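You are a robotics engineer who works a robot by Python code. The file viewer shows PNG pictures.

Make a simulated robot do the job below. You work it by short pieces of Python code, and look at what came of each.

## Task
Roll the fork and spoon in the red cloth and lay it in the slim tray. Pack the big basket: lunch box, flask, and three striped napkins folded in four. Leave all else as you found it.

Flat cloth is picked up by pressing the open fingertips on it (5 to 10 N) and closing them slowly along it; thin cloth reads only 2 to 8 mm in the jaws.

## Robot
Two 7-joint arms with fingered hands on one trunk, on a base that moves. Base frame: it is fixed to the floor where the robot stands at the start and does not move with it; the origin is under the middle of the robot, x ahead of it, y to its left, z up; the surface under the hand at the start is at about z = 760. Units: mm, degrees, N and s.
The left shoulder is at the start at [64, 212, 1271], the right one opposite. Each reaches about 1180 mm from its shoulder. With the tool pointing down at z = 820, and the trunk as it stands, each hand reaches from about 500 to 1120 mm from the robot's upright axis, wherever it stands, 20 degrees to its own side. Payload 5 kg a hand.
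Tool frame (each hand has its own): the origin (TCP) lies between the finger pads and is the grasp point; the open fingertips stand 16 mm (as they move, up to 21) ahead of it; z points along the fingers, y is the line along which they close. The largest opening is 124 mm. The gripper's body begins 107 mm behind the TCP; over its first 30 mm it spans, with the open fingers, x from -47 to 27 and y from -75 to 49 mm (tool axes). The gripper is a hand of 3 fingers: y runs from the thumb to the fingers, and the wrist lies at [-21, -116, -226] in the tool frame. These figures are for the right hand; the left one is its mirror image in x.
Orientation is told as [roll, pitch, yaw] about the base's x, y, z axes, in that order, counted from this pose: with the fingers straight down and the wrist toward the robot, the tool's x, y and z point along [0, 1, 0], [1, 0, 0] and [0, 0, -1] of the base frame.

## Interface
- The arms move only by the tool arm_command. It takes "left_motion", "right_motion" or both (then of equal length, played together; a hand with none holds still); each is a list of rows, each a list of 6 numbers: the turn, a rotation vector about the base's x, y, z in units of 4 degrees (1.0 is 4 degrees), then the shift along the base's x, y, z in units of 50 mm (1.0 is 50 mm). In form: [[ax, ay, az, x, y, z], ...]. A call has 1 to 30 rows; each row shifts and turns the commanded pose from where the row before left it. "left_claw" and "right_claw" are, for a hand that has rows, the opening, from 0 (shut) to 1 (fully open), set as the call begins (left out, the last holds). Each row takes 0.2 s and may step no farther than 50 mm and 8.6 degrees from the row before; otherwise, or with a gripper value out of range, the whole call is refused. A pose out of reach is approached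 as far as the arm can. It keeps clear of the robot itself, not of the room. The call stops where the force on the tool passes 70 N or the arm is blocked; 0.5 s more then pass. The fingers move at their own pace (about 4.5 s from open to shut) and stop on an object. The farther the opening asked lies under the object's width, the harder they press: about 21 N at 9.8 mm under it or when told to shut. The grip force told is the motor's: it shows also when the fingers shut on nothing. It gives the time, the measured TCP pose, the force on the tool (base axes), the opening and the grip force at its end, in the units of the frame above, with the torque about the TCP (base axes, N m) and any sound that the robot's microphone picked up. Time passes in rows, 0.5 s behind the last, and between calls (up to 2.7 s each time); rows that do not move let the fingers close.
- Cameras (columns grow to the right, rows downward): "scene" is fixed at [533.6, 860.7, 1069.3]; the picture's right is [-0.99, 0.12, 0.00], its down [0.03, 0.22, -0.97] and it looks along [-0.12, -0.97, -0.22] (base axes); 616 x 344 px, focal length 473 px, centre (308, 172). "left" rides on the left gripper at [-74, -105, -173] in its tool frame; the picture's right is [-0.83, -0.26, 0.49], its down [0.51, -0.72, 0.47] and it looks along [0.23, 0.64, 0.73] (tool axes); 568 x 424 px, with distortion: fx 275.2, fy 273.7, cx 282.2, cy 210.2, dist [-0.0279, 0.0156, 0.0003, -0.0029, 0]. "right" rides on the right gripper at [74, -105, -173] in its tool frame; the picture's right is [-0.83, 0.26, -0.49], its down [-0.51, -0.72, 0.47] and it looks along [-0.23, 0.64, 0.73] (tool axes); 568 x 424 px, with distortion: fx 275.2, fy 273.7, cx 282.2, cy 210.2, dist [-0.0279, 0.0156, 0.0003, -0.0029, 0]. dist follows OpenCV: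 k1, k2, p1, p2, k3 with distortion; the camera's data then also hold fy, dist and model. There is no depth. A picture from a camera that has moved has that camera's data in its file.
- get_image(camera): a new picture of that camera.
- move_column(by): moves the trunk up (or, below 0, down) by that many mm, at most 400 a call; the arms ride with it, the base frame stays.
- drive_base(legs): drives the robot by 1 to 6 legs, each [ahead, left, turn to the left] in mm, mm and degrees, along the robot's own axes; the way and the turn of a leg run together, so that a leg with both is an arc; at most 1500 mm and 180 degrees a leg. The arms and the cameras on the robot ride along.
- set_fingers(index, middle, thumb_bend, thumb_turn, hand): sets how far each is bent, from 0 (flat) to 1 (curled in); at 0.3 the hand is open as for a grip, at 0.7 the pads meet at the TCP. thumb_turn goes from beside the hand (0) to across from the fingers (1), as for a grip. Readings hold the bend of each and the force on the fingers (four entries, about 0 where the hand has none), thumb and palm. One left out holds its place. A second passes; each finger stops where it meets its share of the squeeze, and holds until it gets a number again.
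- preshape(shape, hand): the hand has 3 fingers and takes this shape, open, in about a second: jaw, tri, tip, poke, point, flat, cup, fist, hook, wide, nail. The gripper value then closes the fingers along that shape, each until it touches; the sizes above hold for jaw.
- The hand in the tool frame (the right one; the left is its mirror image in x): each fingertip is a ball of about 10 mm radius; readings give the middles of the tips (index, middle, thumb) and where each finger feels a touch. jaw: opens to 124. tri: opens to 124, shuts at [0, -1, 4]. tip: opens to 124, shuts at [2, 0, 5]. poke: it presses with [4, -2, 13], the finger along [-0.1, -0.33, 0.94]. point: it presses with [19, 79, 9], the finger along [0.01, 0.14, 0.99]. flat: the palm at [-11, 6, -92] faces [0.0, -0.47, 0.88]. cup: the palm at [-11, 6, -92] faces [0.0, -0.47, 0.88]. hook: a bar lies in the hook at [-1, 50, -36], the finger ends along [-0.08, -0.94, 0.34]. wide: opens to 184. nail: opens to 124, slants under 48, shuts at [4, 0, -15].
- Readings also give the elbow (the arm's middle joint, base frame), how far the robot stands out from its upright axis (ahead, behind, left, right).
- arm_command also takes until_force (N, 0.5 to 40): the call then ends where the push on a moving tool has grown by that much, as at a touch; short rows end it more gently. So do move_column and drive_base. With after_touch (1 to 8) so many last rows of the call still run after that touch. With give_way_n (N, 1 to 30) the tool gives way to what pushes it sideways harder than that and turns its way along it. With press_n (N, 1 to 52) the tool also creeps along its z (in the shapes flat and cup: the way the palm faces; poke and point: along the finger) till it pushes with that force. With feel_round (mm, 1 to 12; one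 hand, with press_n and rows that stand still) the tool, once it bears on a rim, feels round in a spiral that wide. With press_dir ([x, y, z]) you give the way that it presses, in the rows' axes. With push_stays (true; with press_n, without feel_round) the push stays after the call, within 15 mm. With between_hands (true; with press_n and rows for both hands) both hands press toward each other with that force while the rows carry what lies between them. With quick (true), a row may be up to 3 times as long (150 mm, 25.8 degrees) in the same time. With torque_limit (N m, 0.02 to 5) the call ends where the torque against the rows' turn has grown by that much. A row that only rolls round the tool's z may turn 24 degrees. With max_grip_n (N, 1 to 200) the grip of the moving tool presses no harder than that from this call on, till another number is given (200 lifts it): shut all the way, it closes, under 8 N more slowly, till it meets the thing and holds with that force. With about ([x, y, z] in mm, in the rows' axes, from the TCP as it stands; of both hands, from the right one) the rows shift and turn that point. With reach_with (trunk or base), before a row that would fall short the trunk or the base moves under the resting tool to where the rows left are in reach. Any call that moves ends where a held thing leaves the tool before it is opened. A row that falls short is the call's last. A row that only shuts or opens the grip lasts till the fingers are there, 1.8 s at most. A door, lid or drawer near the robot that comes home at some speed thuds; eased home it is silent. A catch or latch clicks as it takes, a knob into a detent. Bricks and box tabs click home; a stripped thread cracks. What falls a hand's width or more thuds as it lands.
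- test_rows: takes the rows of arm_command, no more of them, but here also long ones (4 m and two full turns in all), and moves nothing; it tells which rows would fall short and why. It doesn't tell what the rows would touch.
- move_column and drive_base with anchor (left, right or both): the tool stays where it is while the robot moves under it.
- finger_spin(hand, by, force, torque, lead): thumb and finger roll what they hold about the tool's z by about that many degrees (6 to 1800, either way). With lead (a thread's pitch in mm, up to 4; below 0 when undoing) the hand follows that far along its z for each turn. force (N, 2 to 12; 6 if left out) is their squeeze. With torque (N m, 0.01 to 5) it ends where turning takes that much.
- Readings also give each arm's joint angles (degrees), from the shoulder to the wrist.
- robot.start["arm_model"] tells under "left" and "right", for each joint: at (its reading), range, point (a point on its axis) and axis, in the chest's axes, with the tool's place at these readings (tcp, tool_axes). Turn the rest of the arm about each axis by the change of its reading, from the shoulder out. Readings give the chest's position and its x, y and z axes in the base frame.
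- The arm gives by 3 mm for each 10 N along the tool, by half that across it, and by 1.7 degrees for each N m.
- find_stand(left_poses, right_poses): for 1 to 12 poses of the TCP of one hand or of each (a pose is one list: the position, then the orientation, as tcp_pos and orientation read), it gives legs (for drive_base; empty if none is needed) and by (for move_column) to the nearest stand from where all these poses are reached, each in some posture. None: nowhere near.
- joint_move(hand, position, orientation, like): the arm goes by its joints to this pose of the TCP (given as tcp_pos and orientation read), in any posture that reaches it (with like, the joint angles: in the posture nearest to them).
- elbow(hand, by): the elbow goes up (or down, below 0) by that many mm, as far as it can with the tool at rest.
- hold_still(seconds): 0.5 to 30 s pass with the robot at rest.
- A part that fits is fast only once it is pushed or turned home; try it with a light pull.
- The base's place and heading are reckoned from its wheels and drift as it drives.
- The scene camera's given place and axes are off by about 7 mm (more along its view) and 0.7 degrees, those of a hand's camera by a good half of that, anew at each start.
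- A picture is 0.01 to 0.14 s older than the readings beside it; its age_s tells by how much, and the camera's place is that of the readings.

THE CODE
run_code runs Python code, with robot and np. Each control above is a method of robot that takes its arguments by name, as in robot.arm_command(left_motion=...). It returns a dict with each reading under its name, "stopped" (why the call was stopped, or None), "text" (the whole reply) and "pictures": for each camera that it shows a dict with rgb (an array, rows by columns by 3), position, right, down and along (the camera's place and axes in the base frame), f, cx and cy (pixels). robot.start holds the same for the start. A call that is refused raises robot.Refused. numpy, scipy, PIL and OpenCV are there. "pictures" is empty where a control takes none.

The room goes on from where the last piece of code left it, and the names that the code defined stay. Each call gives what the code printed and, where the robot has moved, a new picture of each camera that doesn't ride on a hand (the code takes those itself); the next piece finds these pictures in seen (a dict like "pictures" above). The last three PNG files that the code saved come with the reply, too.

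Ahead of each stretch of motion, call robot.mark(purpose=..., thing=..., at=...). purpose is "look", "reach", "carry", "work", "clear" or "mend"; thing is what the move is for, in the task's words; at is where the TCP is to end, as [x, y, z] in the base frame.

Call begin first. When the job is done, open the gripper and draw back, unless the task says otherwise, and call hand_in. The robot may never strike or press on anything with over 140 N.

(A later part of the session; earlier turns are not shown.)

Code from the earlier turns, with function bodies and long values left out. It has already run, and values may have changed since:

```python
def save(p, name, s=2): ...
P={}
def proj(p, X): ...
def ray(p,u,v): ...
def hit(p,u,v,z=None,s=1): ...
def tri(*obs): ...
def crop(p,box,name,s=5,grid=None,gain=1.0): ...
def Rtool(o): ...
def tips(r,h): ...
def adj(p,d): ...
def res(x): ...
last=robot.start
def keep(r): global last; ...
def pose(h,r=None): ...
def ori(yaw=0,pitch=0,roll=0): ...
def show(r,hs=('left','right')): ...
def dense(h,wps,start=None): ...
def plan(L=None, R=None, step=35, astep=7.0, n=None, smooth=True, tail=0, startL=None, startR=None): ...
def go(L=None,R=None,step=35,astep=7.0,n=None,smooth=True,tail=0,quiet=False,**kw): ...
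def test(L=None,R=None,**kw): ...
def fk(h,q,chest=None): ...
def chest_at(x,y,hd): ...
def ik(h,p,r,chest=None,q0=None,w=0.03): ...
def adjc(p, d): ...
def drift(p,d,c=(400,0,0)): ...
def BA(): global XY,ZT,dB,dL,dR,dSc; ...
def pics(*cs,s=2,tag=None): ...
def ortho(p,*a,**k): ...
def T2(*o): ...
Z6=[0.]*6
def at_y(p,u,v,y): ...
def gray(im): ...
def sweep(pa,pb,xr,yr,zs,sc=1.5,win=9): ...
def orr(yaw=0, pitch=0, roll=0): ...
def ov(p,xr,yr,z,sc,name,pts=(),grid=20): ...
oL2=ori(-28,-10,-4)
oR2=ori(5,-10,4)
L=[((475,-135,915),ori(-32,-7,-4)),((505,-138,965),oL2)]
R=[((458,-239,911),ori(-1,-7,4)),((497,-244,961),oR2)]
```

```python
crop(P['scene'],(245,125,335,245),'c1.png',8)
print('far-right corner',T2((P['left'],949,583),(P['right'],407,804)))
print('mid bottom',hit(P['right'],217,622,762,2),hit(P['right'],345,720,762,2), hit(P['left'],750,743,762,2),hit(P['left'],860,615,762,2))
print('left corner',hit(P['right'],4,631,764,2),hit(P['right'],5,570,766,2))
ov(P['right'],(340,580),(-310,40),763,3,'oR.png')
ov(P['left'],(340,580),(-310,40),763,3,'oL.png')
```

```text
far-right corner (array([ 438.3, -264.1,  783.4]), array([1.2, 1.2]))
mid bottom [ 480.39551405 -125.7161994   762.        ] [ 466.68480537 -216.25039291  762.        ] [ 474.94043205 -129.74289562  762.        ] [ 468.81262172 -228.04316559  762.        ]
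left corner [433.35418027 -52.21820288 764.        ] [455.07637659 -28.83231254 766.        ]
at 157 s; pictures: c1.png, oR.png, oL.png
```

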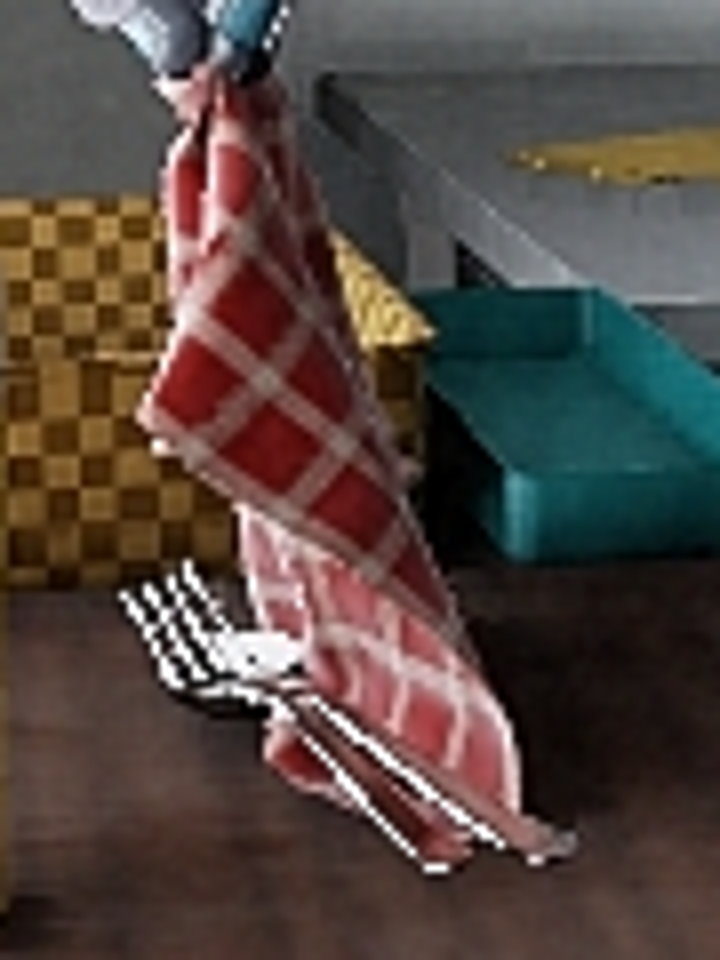

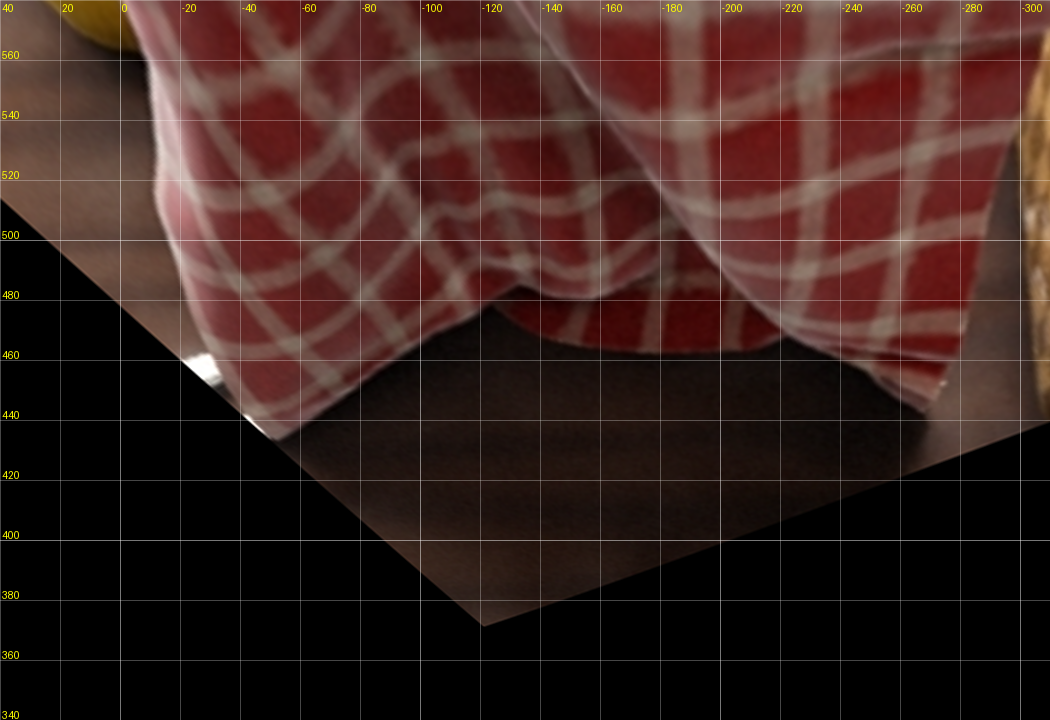

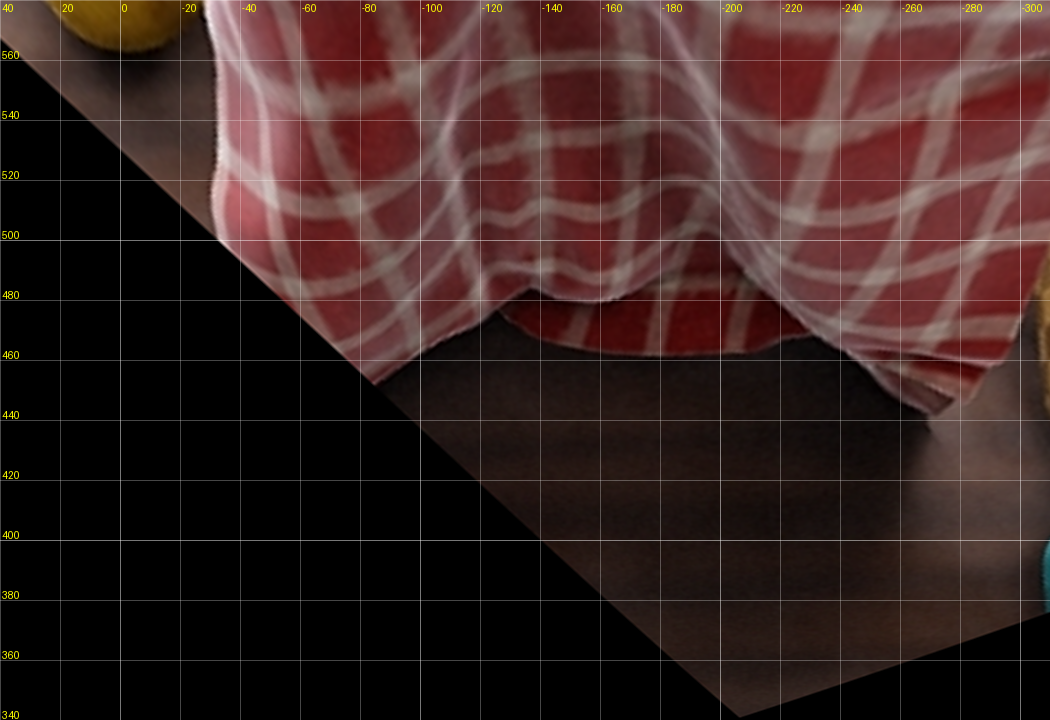

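```python
robot.mark(purpose='mend',thing='red cloth',at=[535,-236,1040])
r=go(L=[(530,-133,1000),(535,-128,1046)],R=[(528,-241,996),(535,-236,1042)],step=10,tail=1)
pics('left','right','scene',s=2)
```

```text
t 159.0 stopped: None base [-282.7, -84.6, 4.5]
  left [535.1, -127.6, 1045.7] [-3.7, -9.9, -28.1] F [-0.1, -2.0, -0.3] w 0.0 grip 21.1 ff [0.1, 0.0, 0.1, 0.0, 0.0, 0.0] 
     q [78.4, 12.9, -41.9, 94.9, 37.8, -78.7, 19.5] elb [149.8, 245.0, 1016.9]
  right [534.4, -235.6, 1042.0] [3.9, -10.0, 5.0] F [-0.5, 1.5, -0.4] w 0.0 grip 20.9 ff [0.1, 0.0, 0.0, 0.0, 0.0, 0.0] 
     q [61.2, 21.0, -12.1, 109.2, 21.3, -92.9, 19.9] elb [104.0, -432.0, 933.0]
at 160 s; pictures: scene, left.png, right.png, scene.png
```

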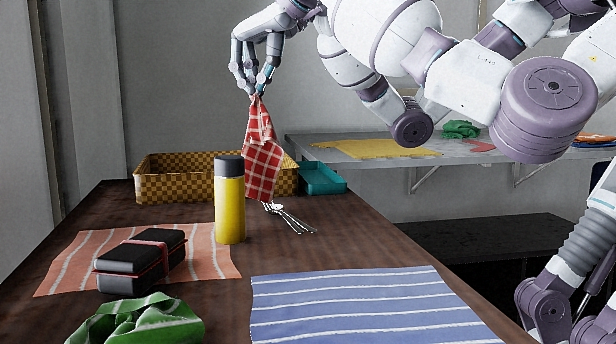

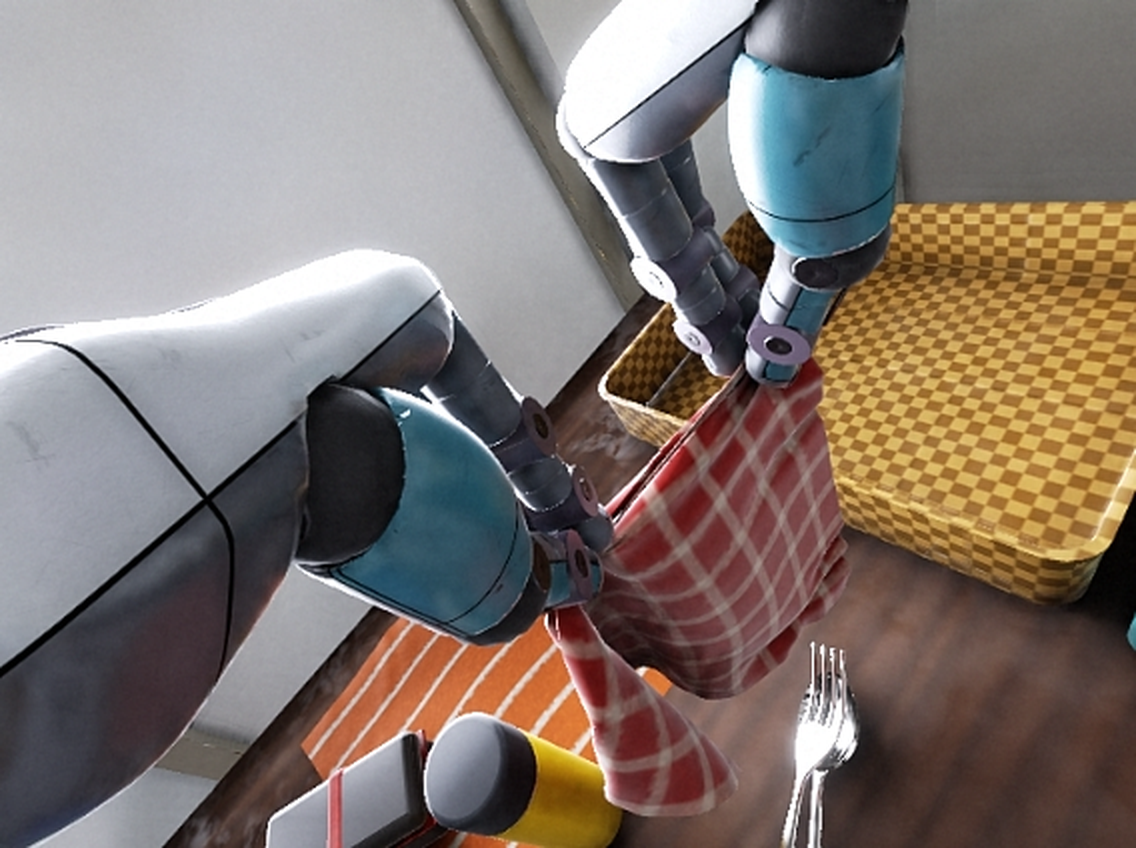

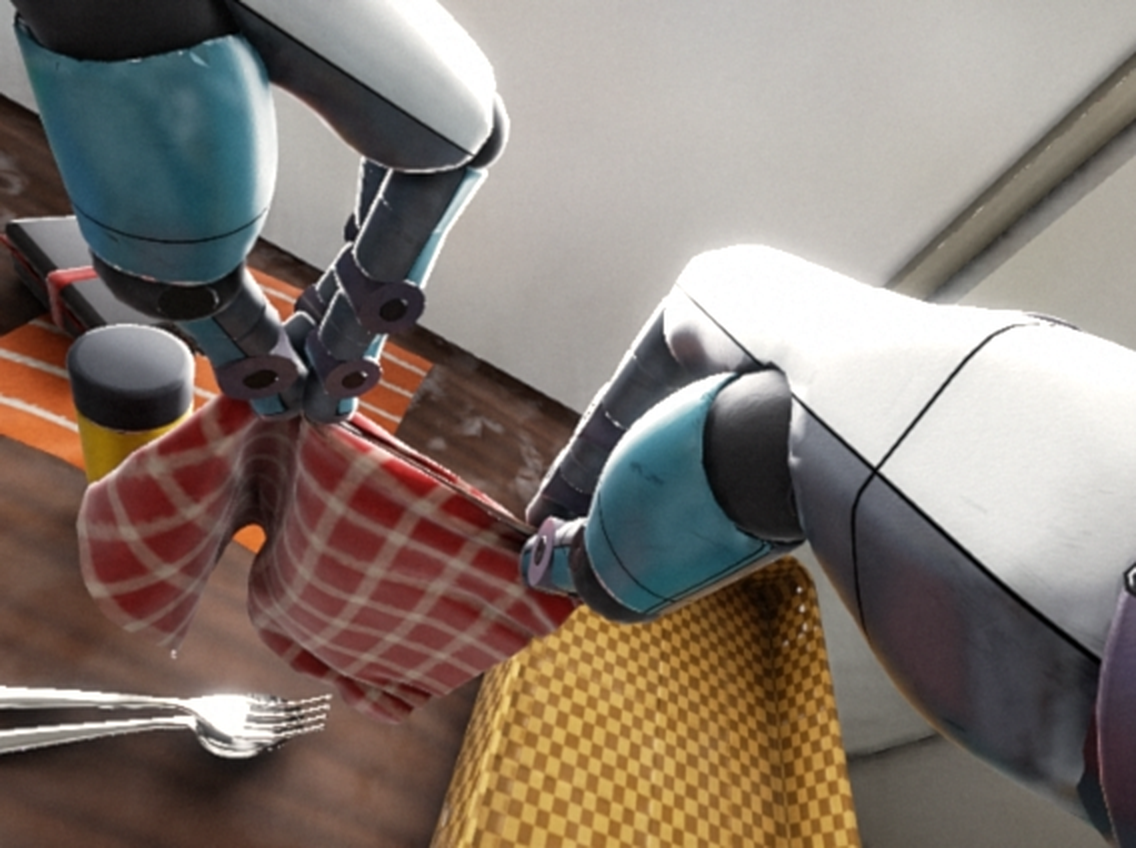

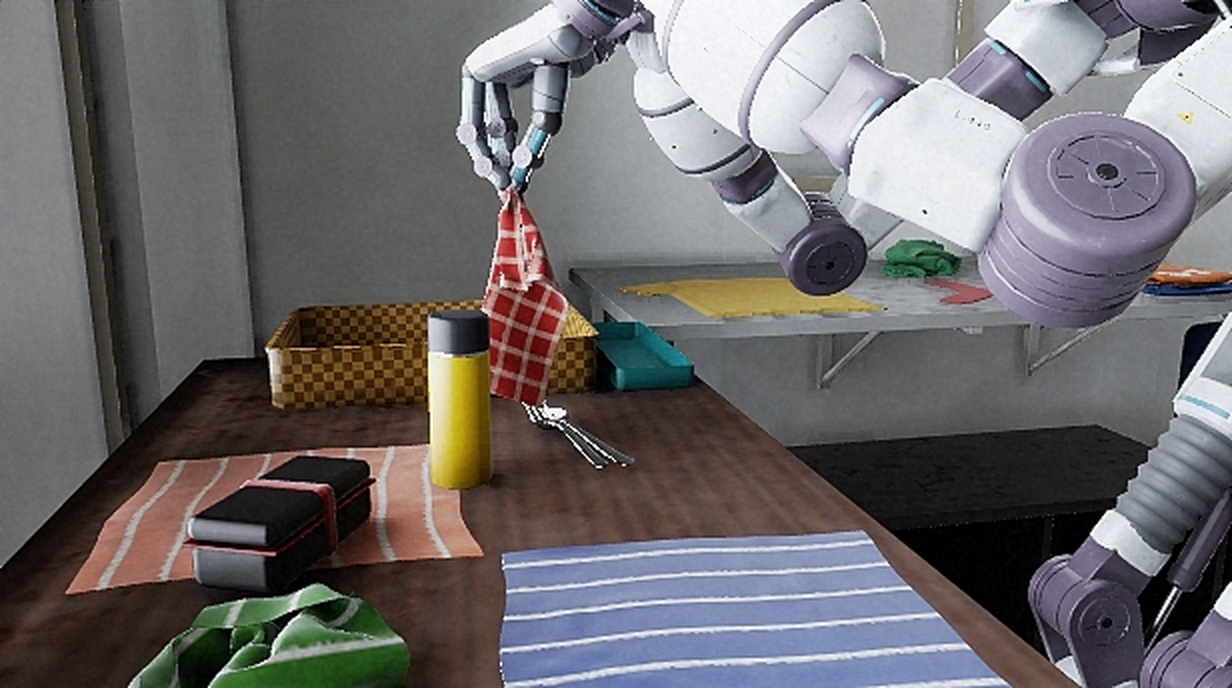

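```python
crop(P['scene'],(225,85,325,240),'c1.png',7)
crop(P['right'],(20,180,310,390),'c2.png',4,gain=1.3)
ov(P['right'],(380,580),(-260,20),766,4,'oR.png')
print('low-left corner',T2((P['left'],737,787),(P['right'],176,645)))
print('low-right',T2((P['left'],849,570),(P['right'],405,719)))
print('tines',T2((P['left'],829,647),(P['right'],329,712)))
for u,v in ((633,460),(604,466)): print('handle end',hit(P['scene'],u,v,766,2))
```

```text
low-left corner (array([522.7, -90.6, 756.8]), array([0.3, 0.3]))
low-right (array([ 520.1, -239.6,  838.8]), array([0., 0.]))
tines (array([ 517.3, -199.7,  795.3]), array([0.7, 0.7]))
handle end [423.20469816 -24.7701837  766.        ]
handle end [453.68424077 -10.67255341 766.        ]
at 160 s; pictures: c1.png, c2.png, oR.png
```

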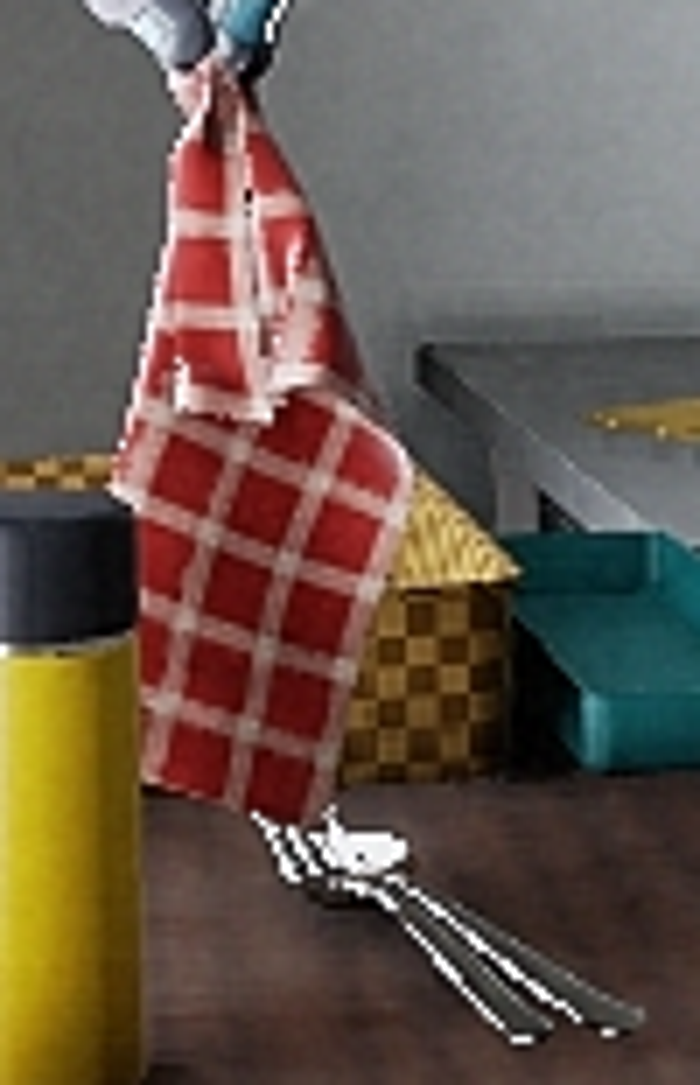

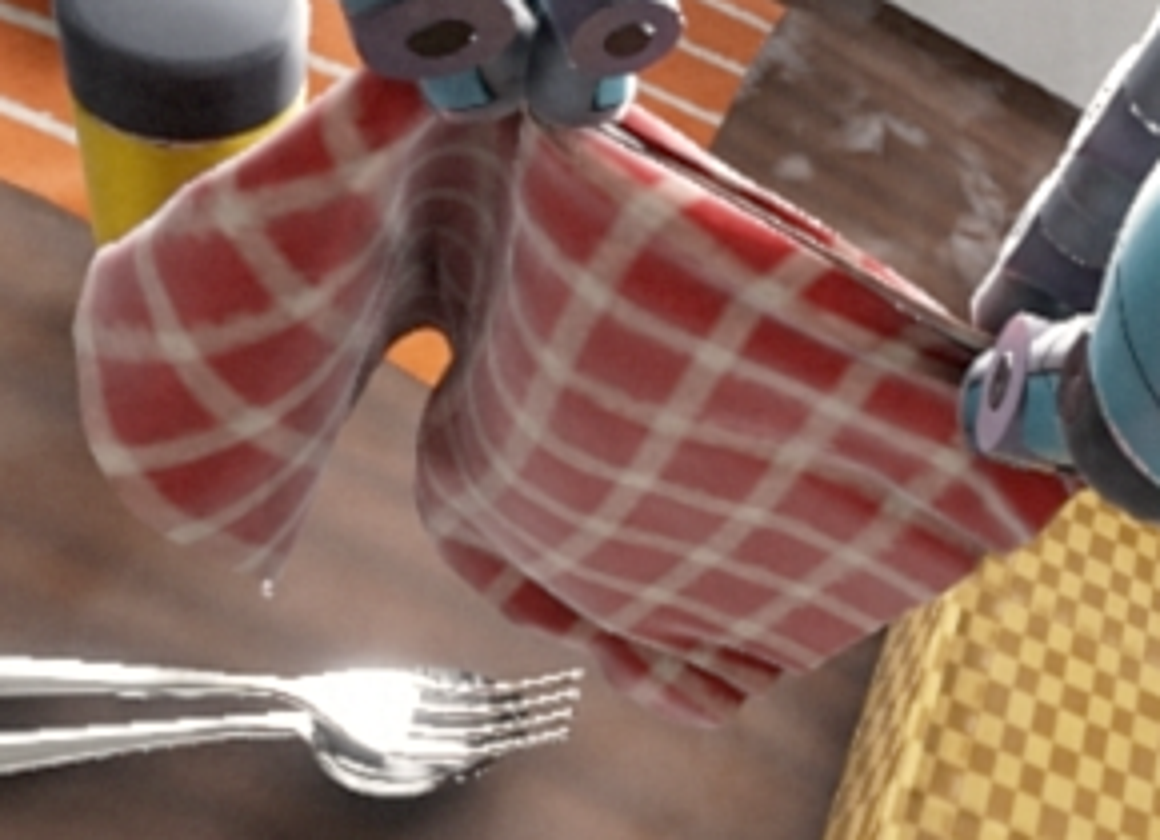

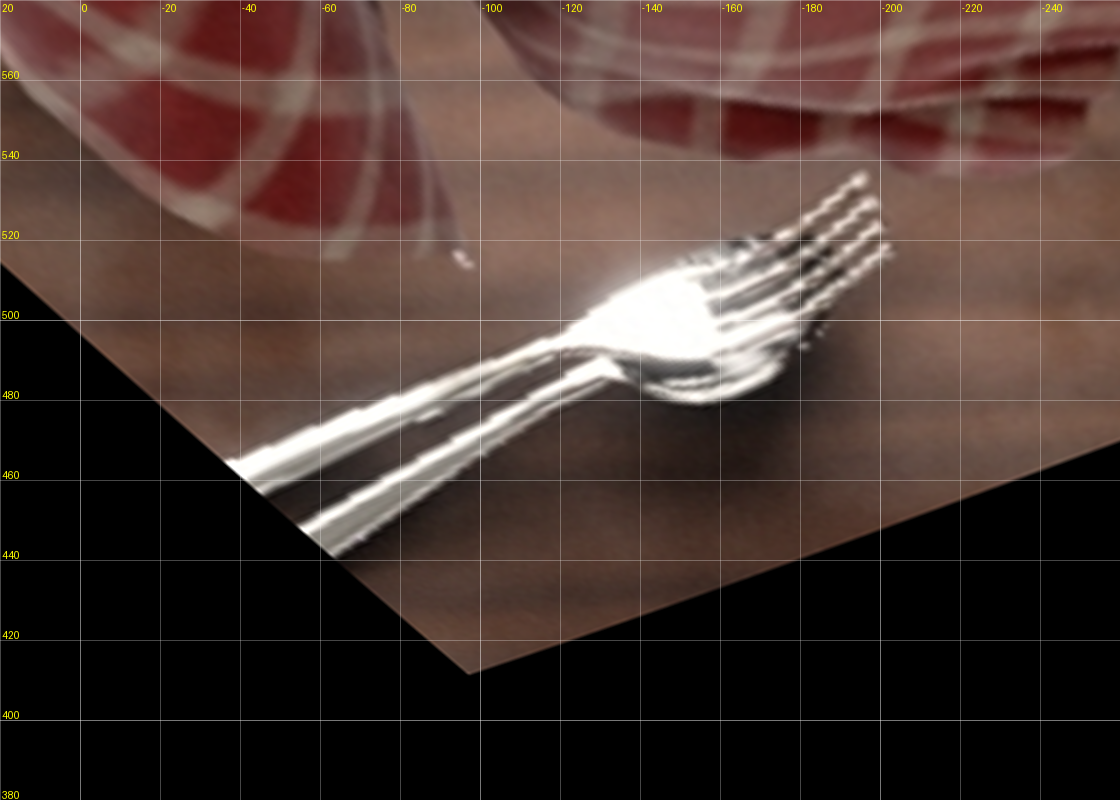

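```python
def epi(pa,ua,va,pb,zs):
    for z in zs:
        q=hit(pa,ua,va,z,2); u=proj(pb,q); print('  z',z,q.round(0),(np.array(u)*2).round(0))
print('R(90,490) in scene');epi(P['right'],90,490,P['scene'],range(880,1000,15))
print('R(90,490) in left');epi(P['right'],90,490,P['left'],range(880,1000,15))
print('R(176,645) in scene');epi(P['right'],176,645,P['scene'],range(770,860,15))
print('R(105,605) in scene');epi(P['right'],105,605,P['scene'],range(850,960,15))
print('R(250,523) in scene');epi(P['right'],250,523,P['scene'],range(820,930,15))
```

```text
R(90,490) in scene
  z 880 [532. -30. 880.] [521. 349.]
  z 895 [525. -38. 895.] [527. 332.]
  z 910 [519. -45. 910.] [533. 316.]
  z 925 [512. -53. 925.] [539. 299.]
  z 940 [506. -60. 940.] [545. 282.]
  z 955 [500. -68. 955.] [551. 266.]
  z 970 [493. -75. 970.] [556. 250.]
  z 985 [487. -83. 985.] [562. 234.]
R(90,490) in left
  z 880 [532. -30. 880.] [588. 824.]
  z 895 [525. -38. 895.] [592. 819.]
  z 910 [519. -45. 910.] [597. 813.]
  z 925 [512. -53. 925.] [602. 806.]
  z 940 [506. -60. 940.] [607. 799.]
  z 955 [500. -68. 955.] [613. 791.]
  z 970 [493. -75. 970.] [620. 781.]
  z 985 [487. -83. 985.] [628. 771.]
R(176,645) in scene
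  z 770 [519. -94. 770.] [533. 439.]
  z 785 [515. -97. 785.] [537. 424.]
  z 800 [ 511. -100.  800.] [541. 409.]
  z 815 [ 506. -104.  815.] [544. 394.]
  z 830 [ 502. -107.  830.] [548. 380.]
  z 845 [ 497. -110.  845.] [552. 365.]
R(105,605) in scene
  z 850 [497. -70. 850.] [554. 369.]
  z 865 [493. -76. 865.] [558. 353.]
  z 880 [488. -81. 880.] [562. 338.]
  z 895 [484. -86. 895.] [566. 322.]
  z 910 [480. -91. 910.] [569. 307.]
  z 925 [475. -96. 925.] [573. 291.]
  z 940 [ 471. -101.  940.] [577. 276.]
  z 955 [ 467. -106.  955.] [581. 261.]
R(250,523) in scene
  z 820 [589. -86. 820.] [464. 397.]
  z 835 [581. -90. 835.] [471. 381.]
  z 850 [574. -94. 850.] [478. 366.]
  z 865 [566. -98. 865.] [486. 351.]
  z 880 [ 558. -103.  880.] [493. 335.]
  z 895 [ 551. -107.  895.] [500. 320.]
  z 910 [ 543. -111.  910.] [507. 305.]
  z 925 [ 535. -115.  925.] [514. 290.]
at 160 s; pictures: none, as the robot has not moved
```

```python
for xe,pt in ((215,-30),(235,-30),(235,-40)):
    L=[((380,-118,1050),ori(-28,pt*.7,-4)),((xe,-105,1010),ori(-28,pt,-4)),((xe+10,-105,915),ori(-28,pt*.8,-4)),((330,-120,850),ori(-28,-12,-4)),((425,-140,795),ori(-28,-3,-4))]
    R=[((385,-226,1046),ori(5,pt*.7,4)),((xe+9,-212,1006),ori(5,pt,4)),((xe+19,-212,911),ori(5,pt*.8,4)),((339,-227,846),ori(5,-12,4)),((434,-247,791),ori(5,-3,4))]
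    test(L=L,R=R)
print(robot.start['arm_model']['right']['joints'] if 'joints' in robot.start['arm_model']['right'] else robot.start['arm_model']['right'])
```

```text
18 rows: left hand would fall short: row 8, 9 (row 8: joint 4 at its end (1 is at the shoulder); short by 23.0 mm and 1.0 degrees; another posture of the arm reaches the last pose; with reach_with the robot looks for a place from which the rows are in reach)
right hand would fall short: row 6, 7, 8, 9 (row 6: joint 4 at its end (1 is at the shoulder); short by 22.0 mm and 1.0 degrees; another posture of the arm reaches the last pose; with reach_with the robot looks for a place from which the rows are in reach)
left fingertips at the last pose, as now bent (base frame): [[422.0, -150.0, 792.0], [432.0, -127.0, 790.0], [416.0, -134.0, 790.0]]
right fingertips at the last pose, as now bent (base frame): [[440.0, -242.0, 786.0], [437.0, -263.0, 785.0], [423.0, -249.0, 786.0]]
17 rows: left hand would fall short: row 8 (row 8: joint 4 at its end (1 is at the shoulder); short by 11.0 mm and 1.0 degrees; another posture of the arm reaches the last pose; with reach_with the robot looks for a place from which the rows are in reach)
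right hand would fall short: row 6, 7, 8 (row 6: joint 4 at its end (1 is at the shoulder); short by 23.0 mm and 1.0 degrees; another posture of the arm reaches the last pose; with reach_with the robot looks for a place from which the rows are in reach)
left fingertips at the last pose, as now bent (base frame): [[421.0, -150.0, 792.0], [431.0, -127.0, 790.0], [416.0, -134.0, 791.0]]
right fingertips at the last pose, as now bent (base frame): [[440.0, -242.0, 787.0], [437.0, -263.0, 786.0], [423.0, -249.0, 786.0]]
17 rows: left hand would fall short: row 8 (row 8: joint 4 at its end (1 is at the shoulder); short by 24.0 mm and 3.0 degrees; another posture of the arm reaches the last pose; with reach_with the robot looks for a place from which the rows are in reach)
right hand would fall short: row 6, 7, 8 (row 6: joint 4 at its end (1 is at the shoulder); short by 39.0 mm and 2.0 degrees; another posture of the arm reaches the last pose; with reach_with the robot looks for a place from which the rows are in reach)
left fingertips at the last pose, as now bent (base frame): [[421.0, -150.0, 792.0], [431.0, -127.0, 790.0], [416.0, -134.0, 790.0]]
right fingertips at the last pose, as now bent (base frame): [[440.0, -243.0, 786.0], [437.0, -263.0, 786.0], [423.0, -249.0, 786.0]]
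{'at': [39.63, 13.2, -7.43, 121.8, 9.18, -98.24, 13.28], 'range': [[-66.0, 170.0], [-23.0, 147.0], [-147.0, 147.0], [2.0, 144.0], [-164.0, 164.0], [-115.0, 115.0], [-172.0, 172.0]], 'point': [[20.0, -128.0, 0.0], [20.0, -211.7, 0.0], [109.1, -244.5, -107.6], [345.2, -316.5, -336.8], [426.7, -289.0, -219.1], [528.1, -220.7, 55.2], [576.4, -221.0, 28.8]], 'axis': [[0.0, -1.0, 0.0], [-0.7701, 0.0, -0.6379], [0.621, -0.2284, -0.7498], [-0.0449, -0.9654, 0.2569], [0.3378, 0.2273, 0.9134], [0.1057, -0.9734, 0.2032], [0.8772, -0.0049, -0.4801]], 'slides': [False, False, False, False, False, False, False], 'tcp': [726.6, -200.6, -102.7], 'tool_axes': [[0.0048, 1.0, -0.0016], [0.9113, -0.0037, 0.4117], [0.4117, -0.0034, -0.9113]]}
at 160 s; pictures: scene
```

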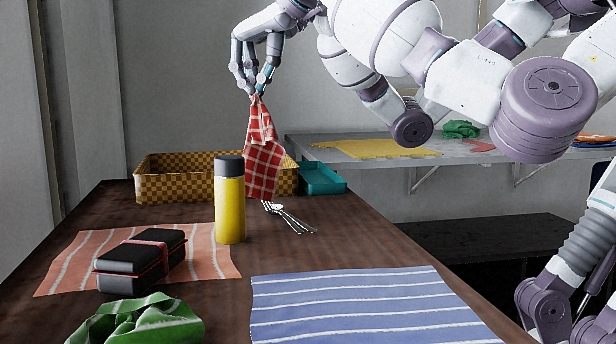

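```python
for xe,pt,zz in ((225,-8,965),(235,-10,965),(235,-5,950)):
    L=[((400,-118,1046),ori(-28,-10,-4)),((300,-110,1020),ori(-28,-10,-4)),((xe,-105,zz),ori(-28,pt,-4)),((xe+5,-105,905),ori(-28,pt,-4)),((330,-120,850),ori(-28,-5,-4)),((425,-140,795),ori(-28,-3,-4))]
    R=[((405,-226,1042),ori(5,-10,4)),((309,-217,1016),ori(5,-10,4)),((xe+12,-212,zz-4),ori(5,pt,4)),((xe+17,-212,901),ori(5,pt,4)),((340,-227,846),ori(5,-5,4)),((434,-247,791),ori(5,-3,4))]
    r=test(L=L,R=R)
```

```text
15 rows: right hand would fall short: row 7, 8 (row 7: joint 4 at its end (1 is at the shoulder); short by 33.0 mm and 0.0 degrees; another posture of the arm reaches the last pose; with reach_with the robot looks for a place from which the rows are in reach)
left fingertips at the last pose, as now bent (base frame): [[421.0, -150.0, 792.0], [431.0, -127.0, 790.0], [416.0, -134.0, 791.0]]
right fingertips at the last pose, as now bent (base frame): [[440.0, -243.0, 787.0], [437.0, -263.0, 786.0], [423.0, -249.0, 786.0]]
15 rows: right hand would fall short: row 7, 8 (row 7: joint 4 at its end (1 is at the shoulder); short by 23.0 mm and 0.0 degrees; another posture of the arm reaches the last pose; with reach_with the robot looks for a place from which the rows are in reach)
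left fingertips at the last pose, as now bent (base frame): [[421.0, -150.0, 792.0], [431.0, -127.0, 790.0], [416.0, -134.0, 791.0]]
right fingertips at the last pose, as now bent (base frame): [[440.0, -243.0, 787.0], [437.0, -263.0, 786.0], [423.0, -249.0, 786.0]]
14 rows: right hand would fall short: row 7 (row 7: joint 4 at its end (1 is at the shoulder); short by 31.0 mm and 1.0 degrees; another posture of the arm reaches the last pose; with reach_with the robot looks for a place from which the rows are in reach)
left fingertips at the last pose, as now bent (base frame): [[421.0, -150.0, 792.0], [431.0, -127.0, 790.0], [416.0, -134.0, 791.0]]
right fingertips at the last pose, as now bent (base frame): [[440.0, -243.0, 787.0], [437.0, -263.0, 786.0], [423.0, -249.0, 786.0]]
at 160 s; pictures: scene
```

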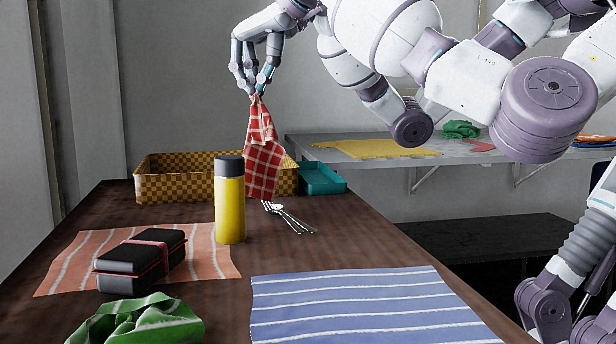

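```python
L=[((400,-118,1046),ori(-30,-10,-4)),((295,-108,1020),ori(-33,-10,-4)),((228,-102,960),ori(-35,-8,-4)),((236,-102,900),ori(-35,-8,-4)),((330,-118,845),ori(-32,-5,-4)),((420,-138,797),ori(-28,-3,-4))]
R=[((405,-225,1042),ori(20,-10,4)),((304,-214,1016),ori(33,-10,6)),((240,-208,956),ori(38,-8,8)),((248,-208,896),ori(36,-8,8)),((340,-224,841),ori(25,-5,5)),((428,-244,793),ori(20,-3,4))]
r=test(L=L,R=R)
if 'every row is in reach' in r['text']:
    robot.mark(purpose='mend',thing='red cloth',at=[428,-244,793])
    r=go(L=L,R=R,step=[32,28,22,20,22,20],tail=1)
    pics('left','right','scene',s=2)
```

```text
14 rows: every row is in reach
left fingertips at the last pose, as now bent (base frame): [[416.0, -148.0, 794.0], [426.0, -125.0, 792.0], [411.0, -132.0, 793.0]]
right fingertips at the last pose, as now bent (base frame): [[433.0, -238.0, 789.0], [435.0, -259.0, 788.0], [417.0, -249.0, 788.0]]
t 166.2 stopped: None base [-282.7, -84.6, 4.5]
  left [420.3, -138.8, 796.9] [-4.3, -3.1, -28.2] F [-0.2, -0.8, -0.4] w 0.0 grip 21.2 ff [0.0, 0.0, 0.1, 0.0, 0.0, 0.0] 
     q [58.6, 17.2, -49.7, 100.2, 27.1, -69.6, 23.0] elb [32.0, 267.0, 900.9]
  right [428.4, -244.1, 792.4] [4.2, -3.1, 19.8] F [-0.7, 0.2, -0.2] w 0.0 grip 21.2 ff [0.1, 0.0, 0.0, 0.0, 0.0, 0.0] 
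     q [35.7, 20.4, -7.2, 109.6, 27.9, -76.8, 1.3] elb [-70.0, -444.0, 838.1]
at 167 s; pictures: scene, left.png, right.png, scene.png
```

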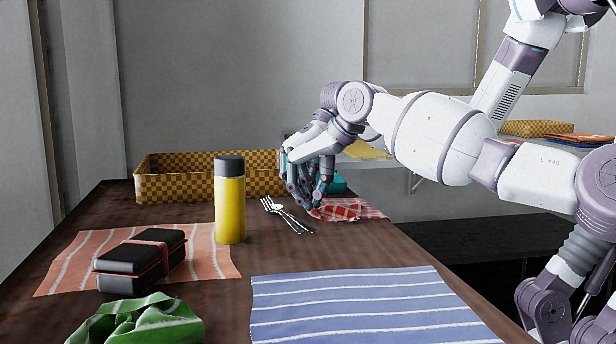

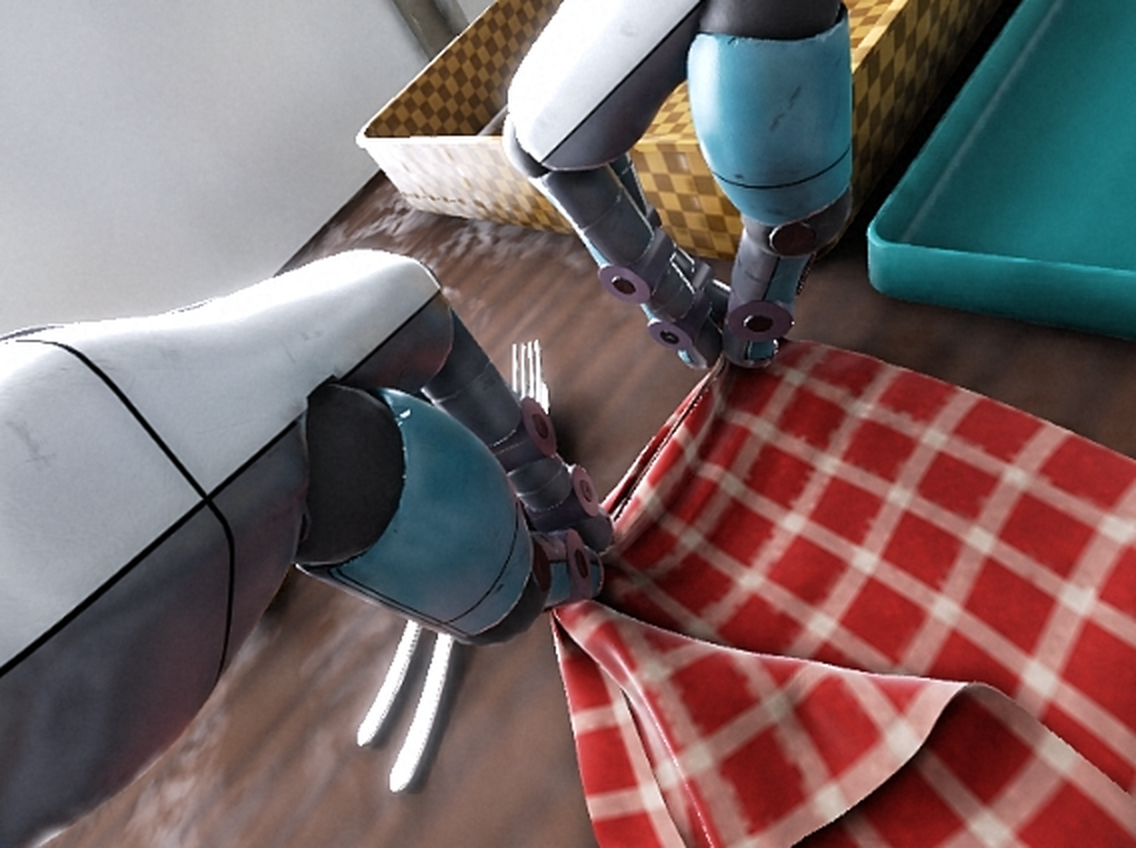

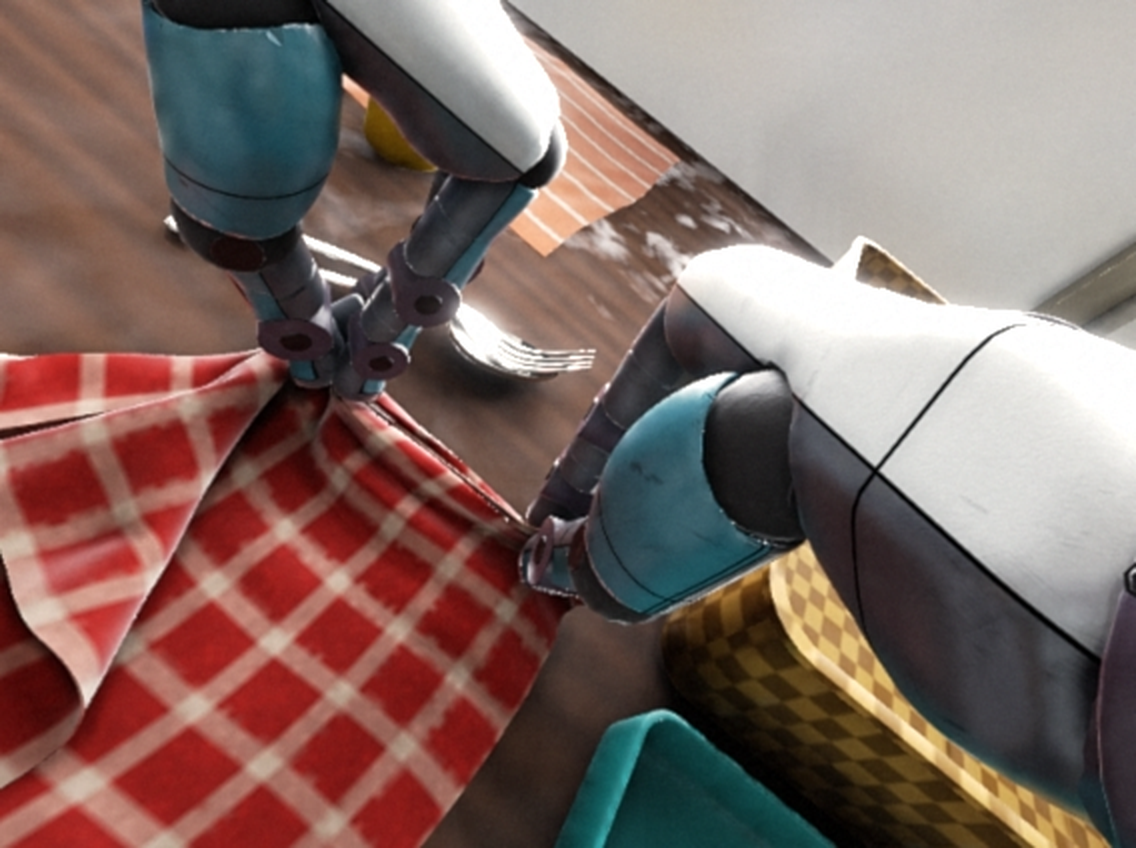

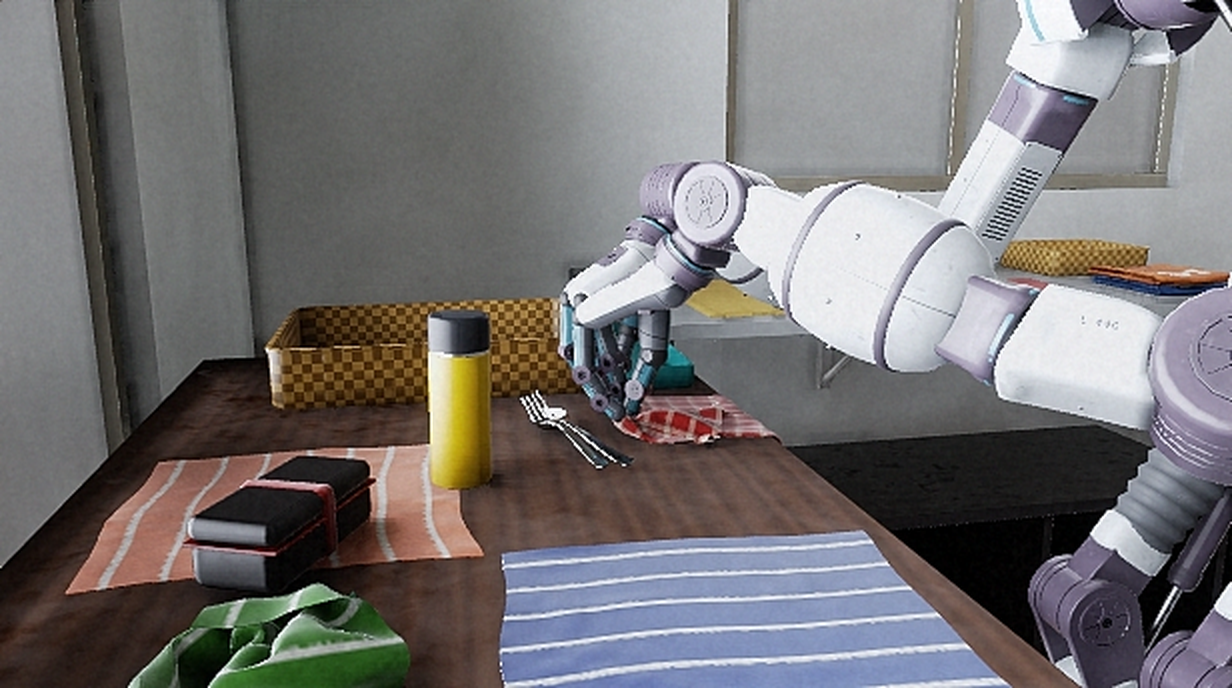

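```python
robot.mark(purpose='mend',thing='red cloth',at=[345,-85,835])
r=keep(robot.arm_command(left_motion=[Z6]*2,left_claw=0.33))
r=go(L=[((412,-130,822),ori(-25,-3,-3)),((350,-85,838),ori(-12,-2,0))],step=20,tail=1)
pics('left','right','scene',s=2)
T=np.r_[tips(last,'left'),tips(last,'right')]
ov(P['right'],(220,500),(-310,40),766,3,'oR.png',T)
```

```text
t 170.0 stopped: None base [-282.6, -84.6, 4.5]
  left [350.0, -85.1, 838.2] [-0.1, -1.9, -11.9] F [-0.3, -0.5, -0.1] w 39.5 grip 0.0 ff [0.0, 0.0, 0.0, 0.0, 0.0, 0.0] 
     q [53.9, 20.6, -48.8, 116.6, 13.5, -87.5, 39.6] elb [-5.0, 291.9, 886.0]
at 171 s; pictures: scene, right.png, scene.png, oR.png
```

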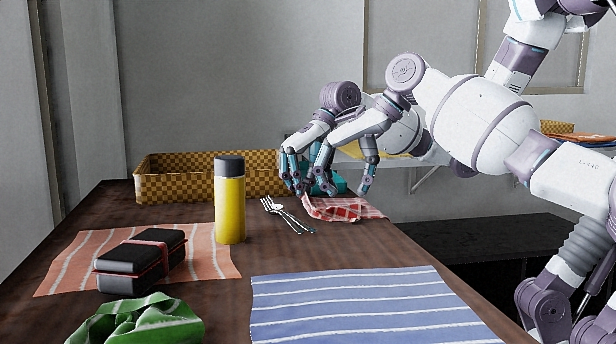

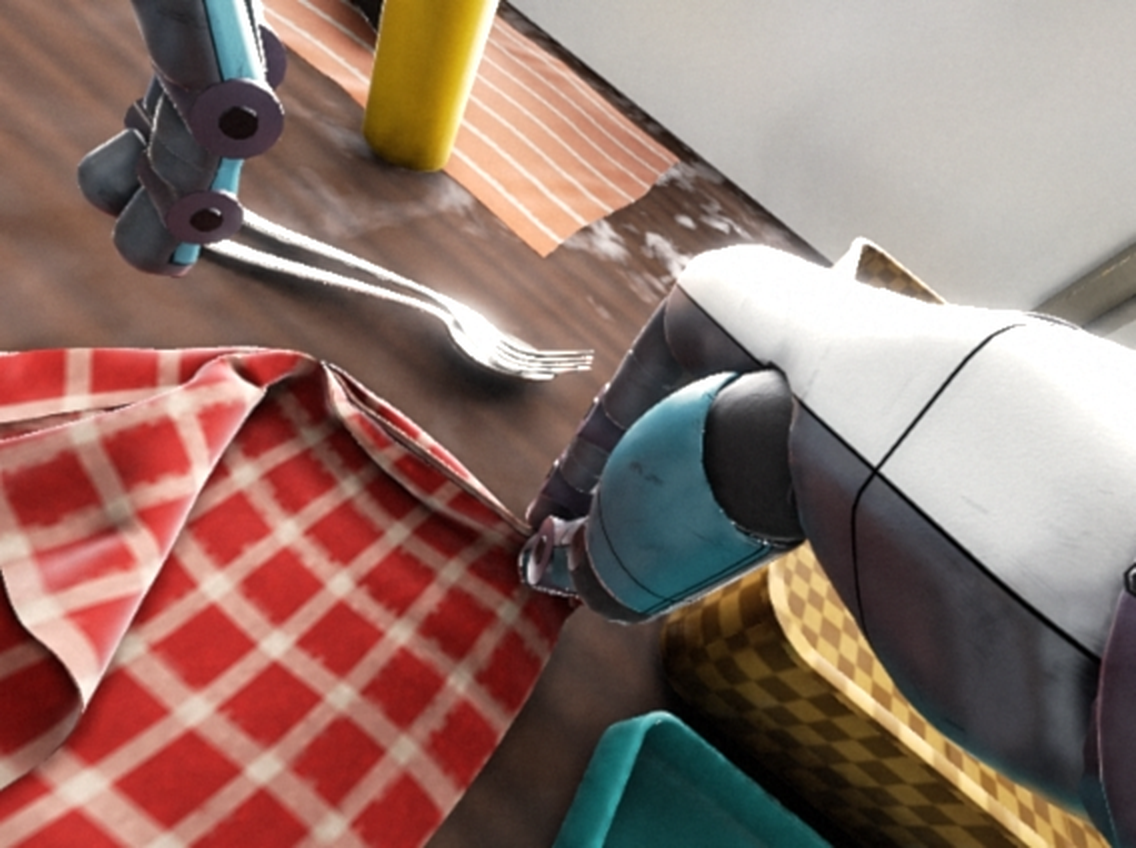

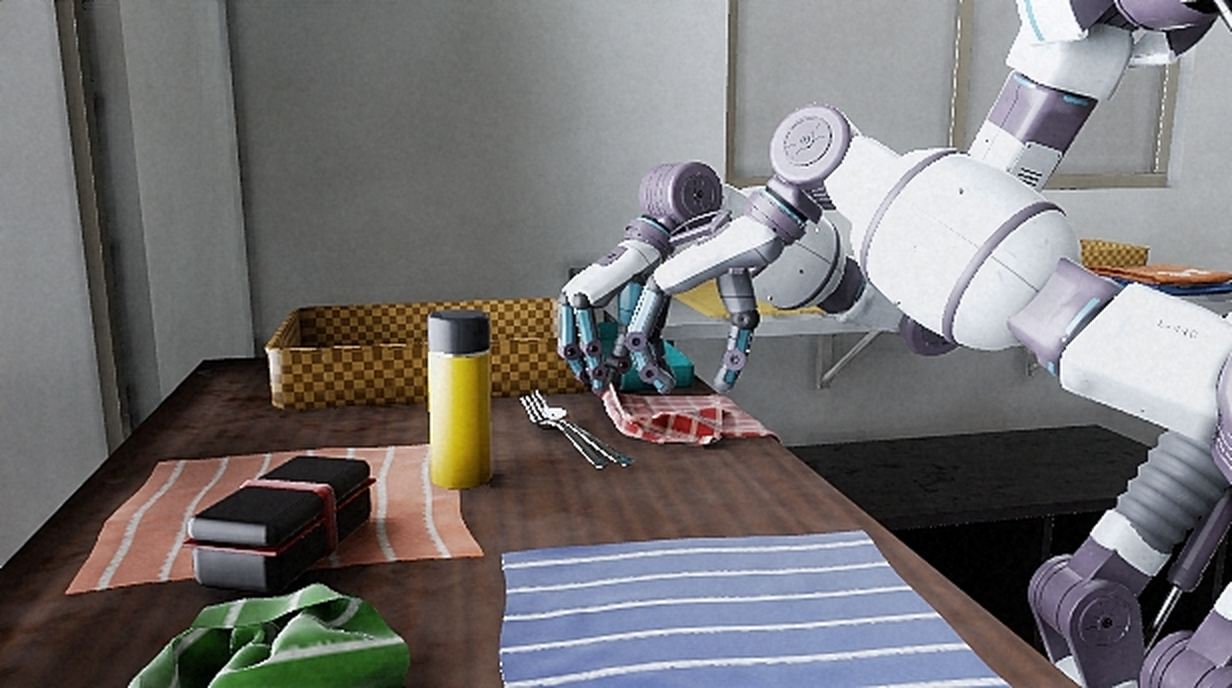

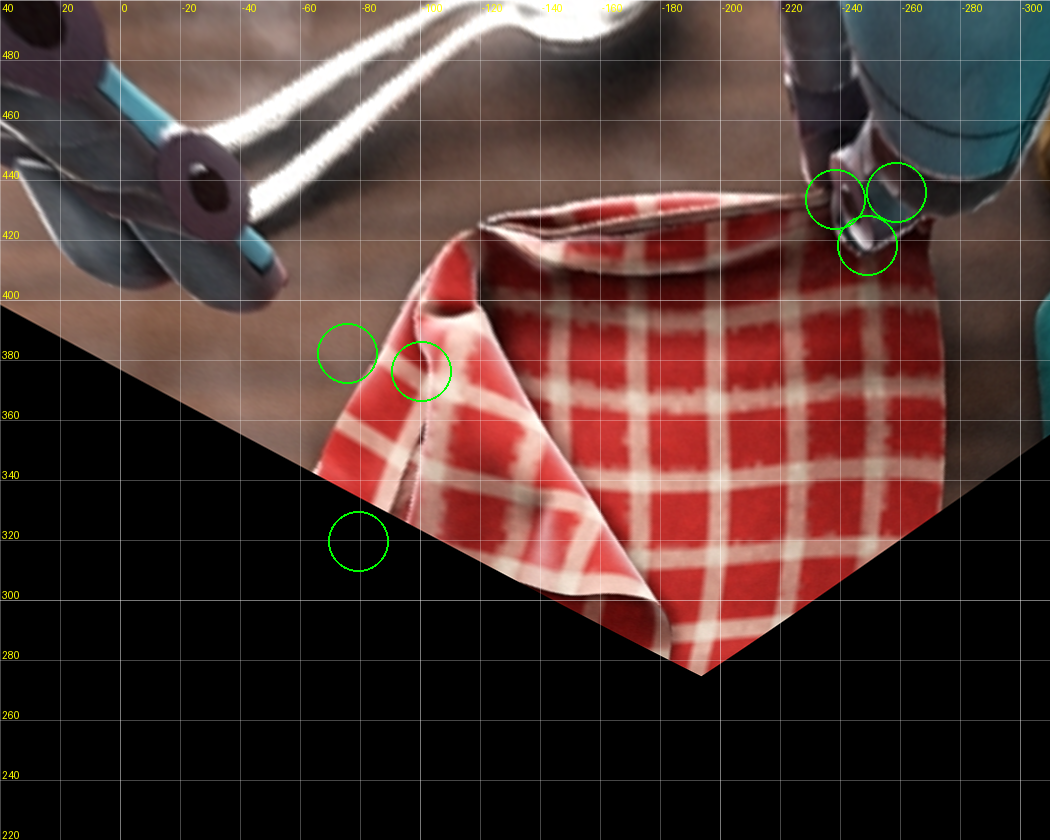

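```python
save(P['left'],'left.png',2)
ov(P['left'],(220,500),(-310,40),766,3,'oL.png',T)
crop(P['scene'],(290,185,400,235),'c1.png',10)
```

```text
at 171 s; pictures: left.png, oL.png, c1.png
```

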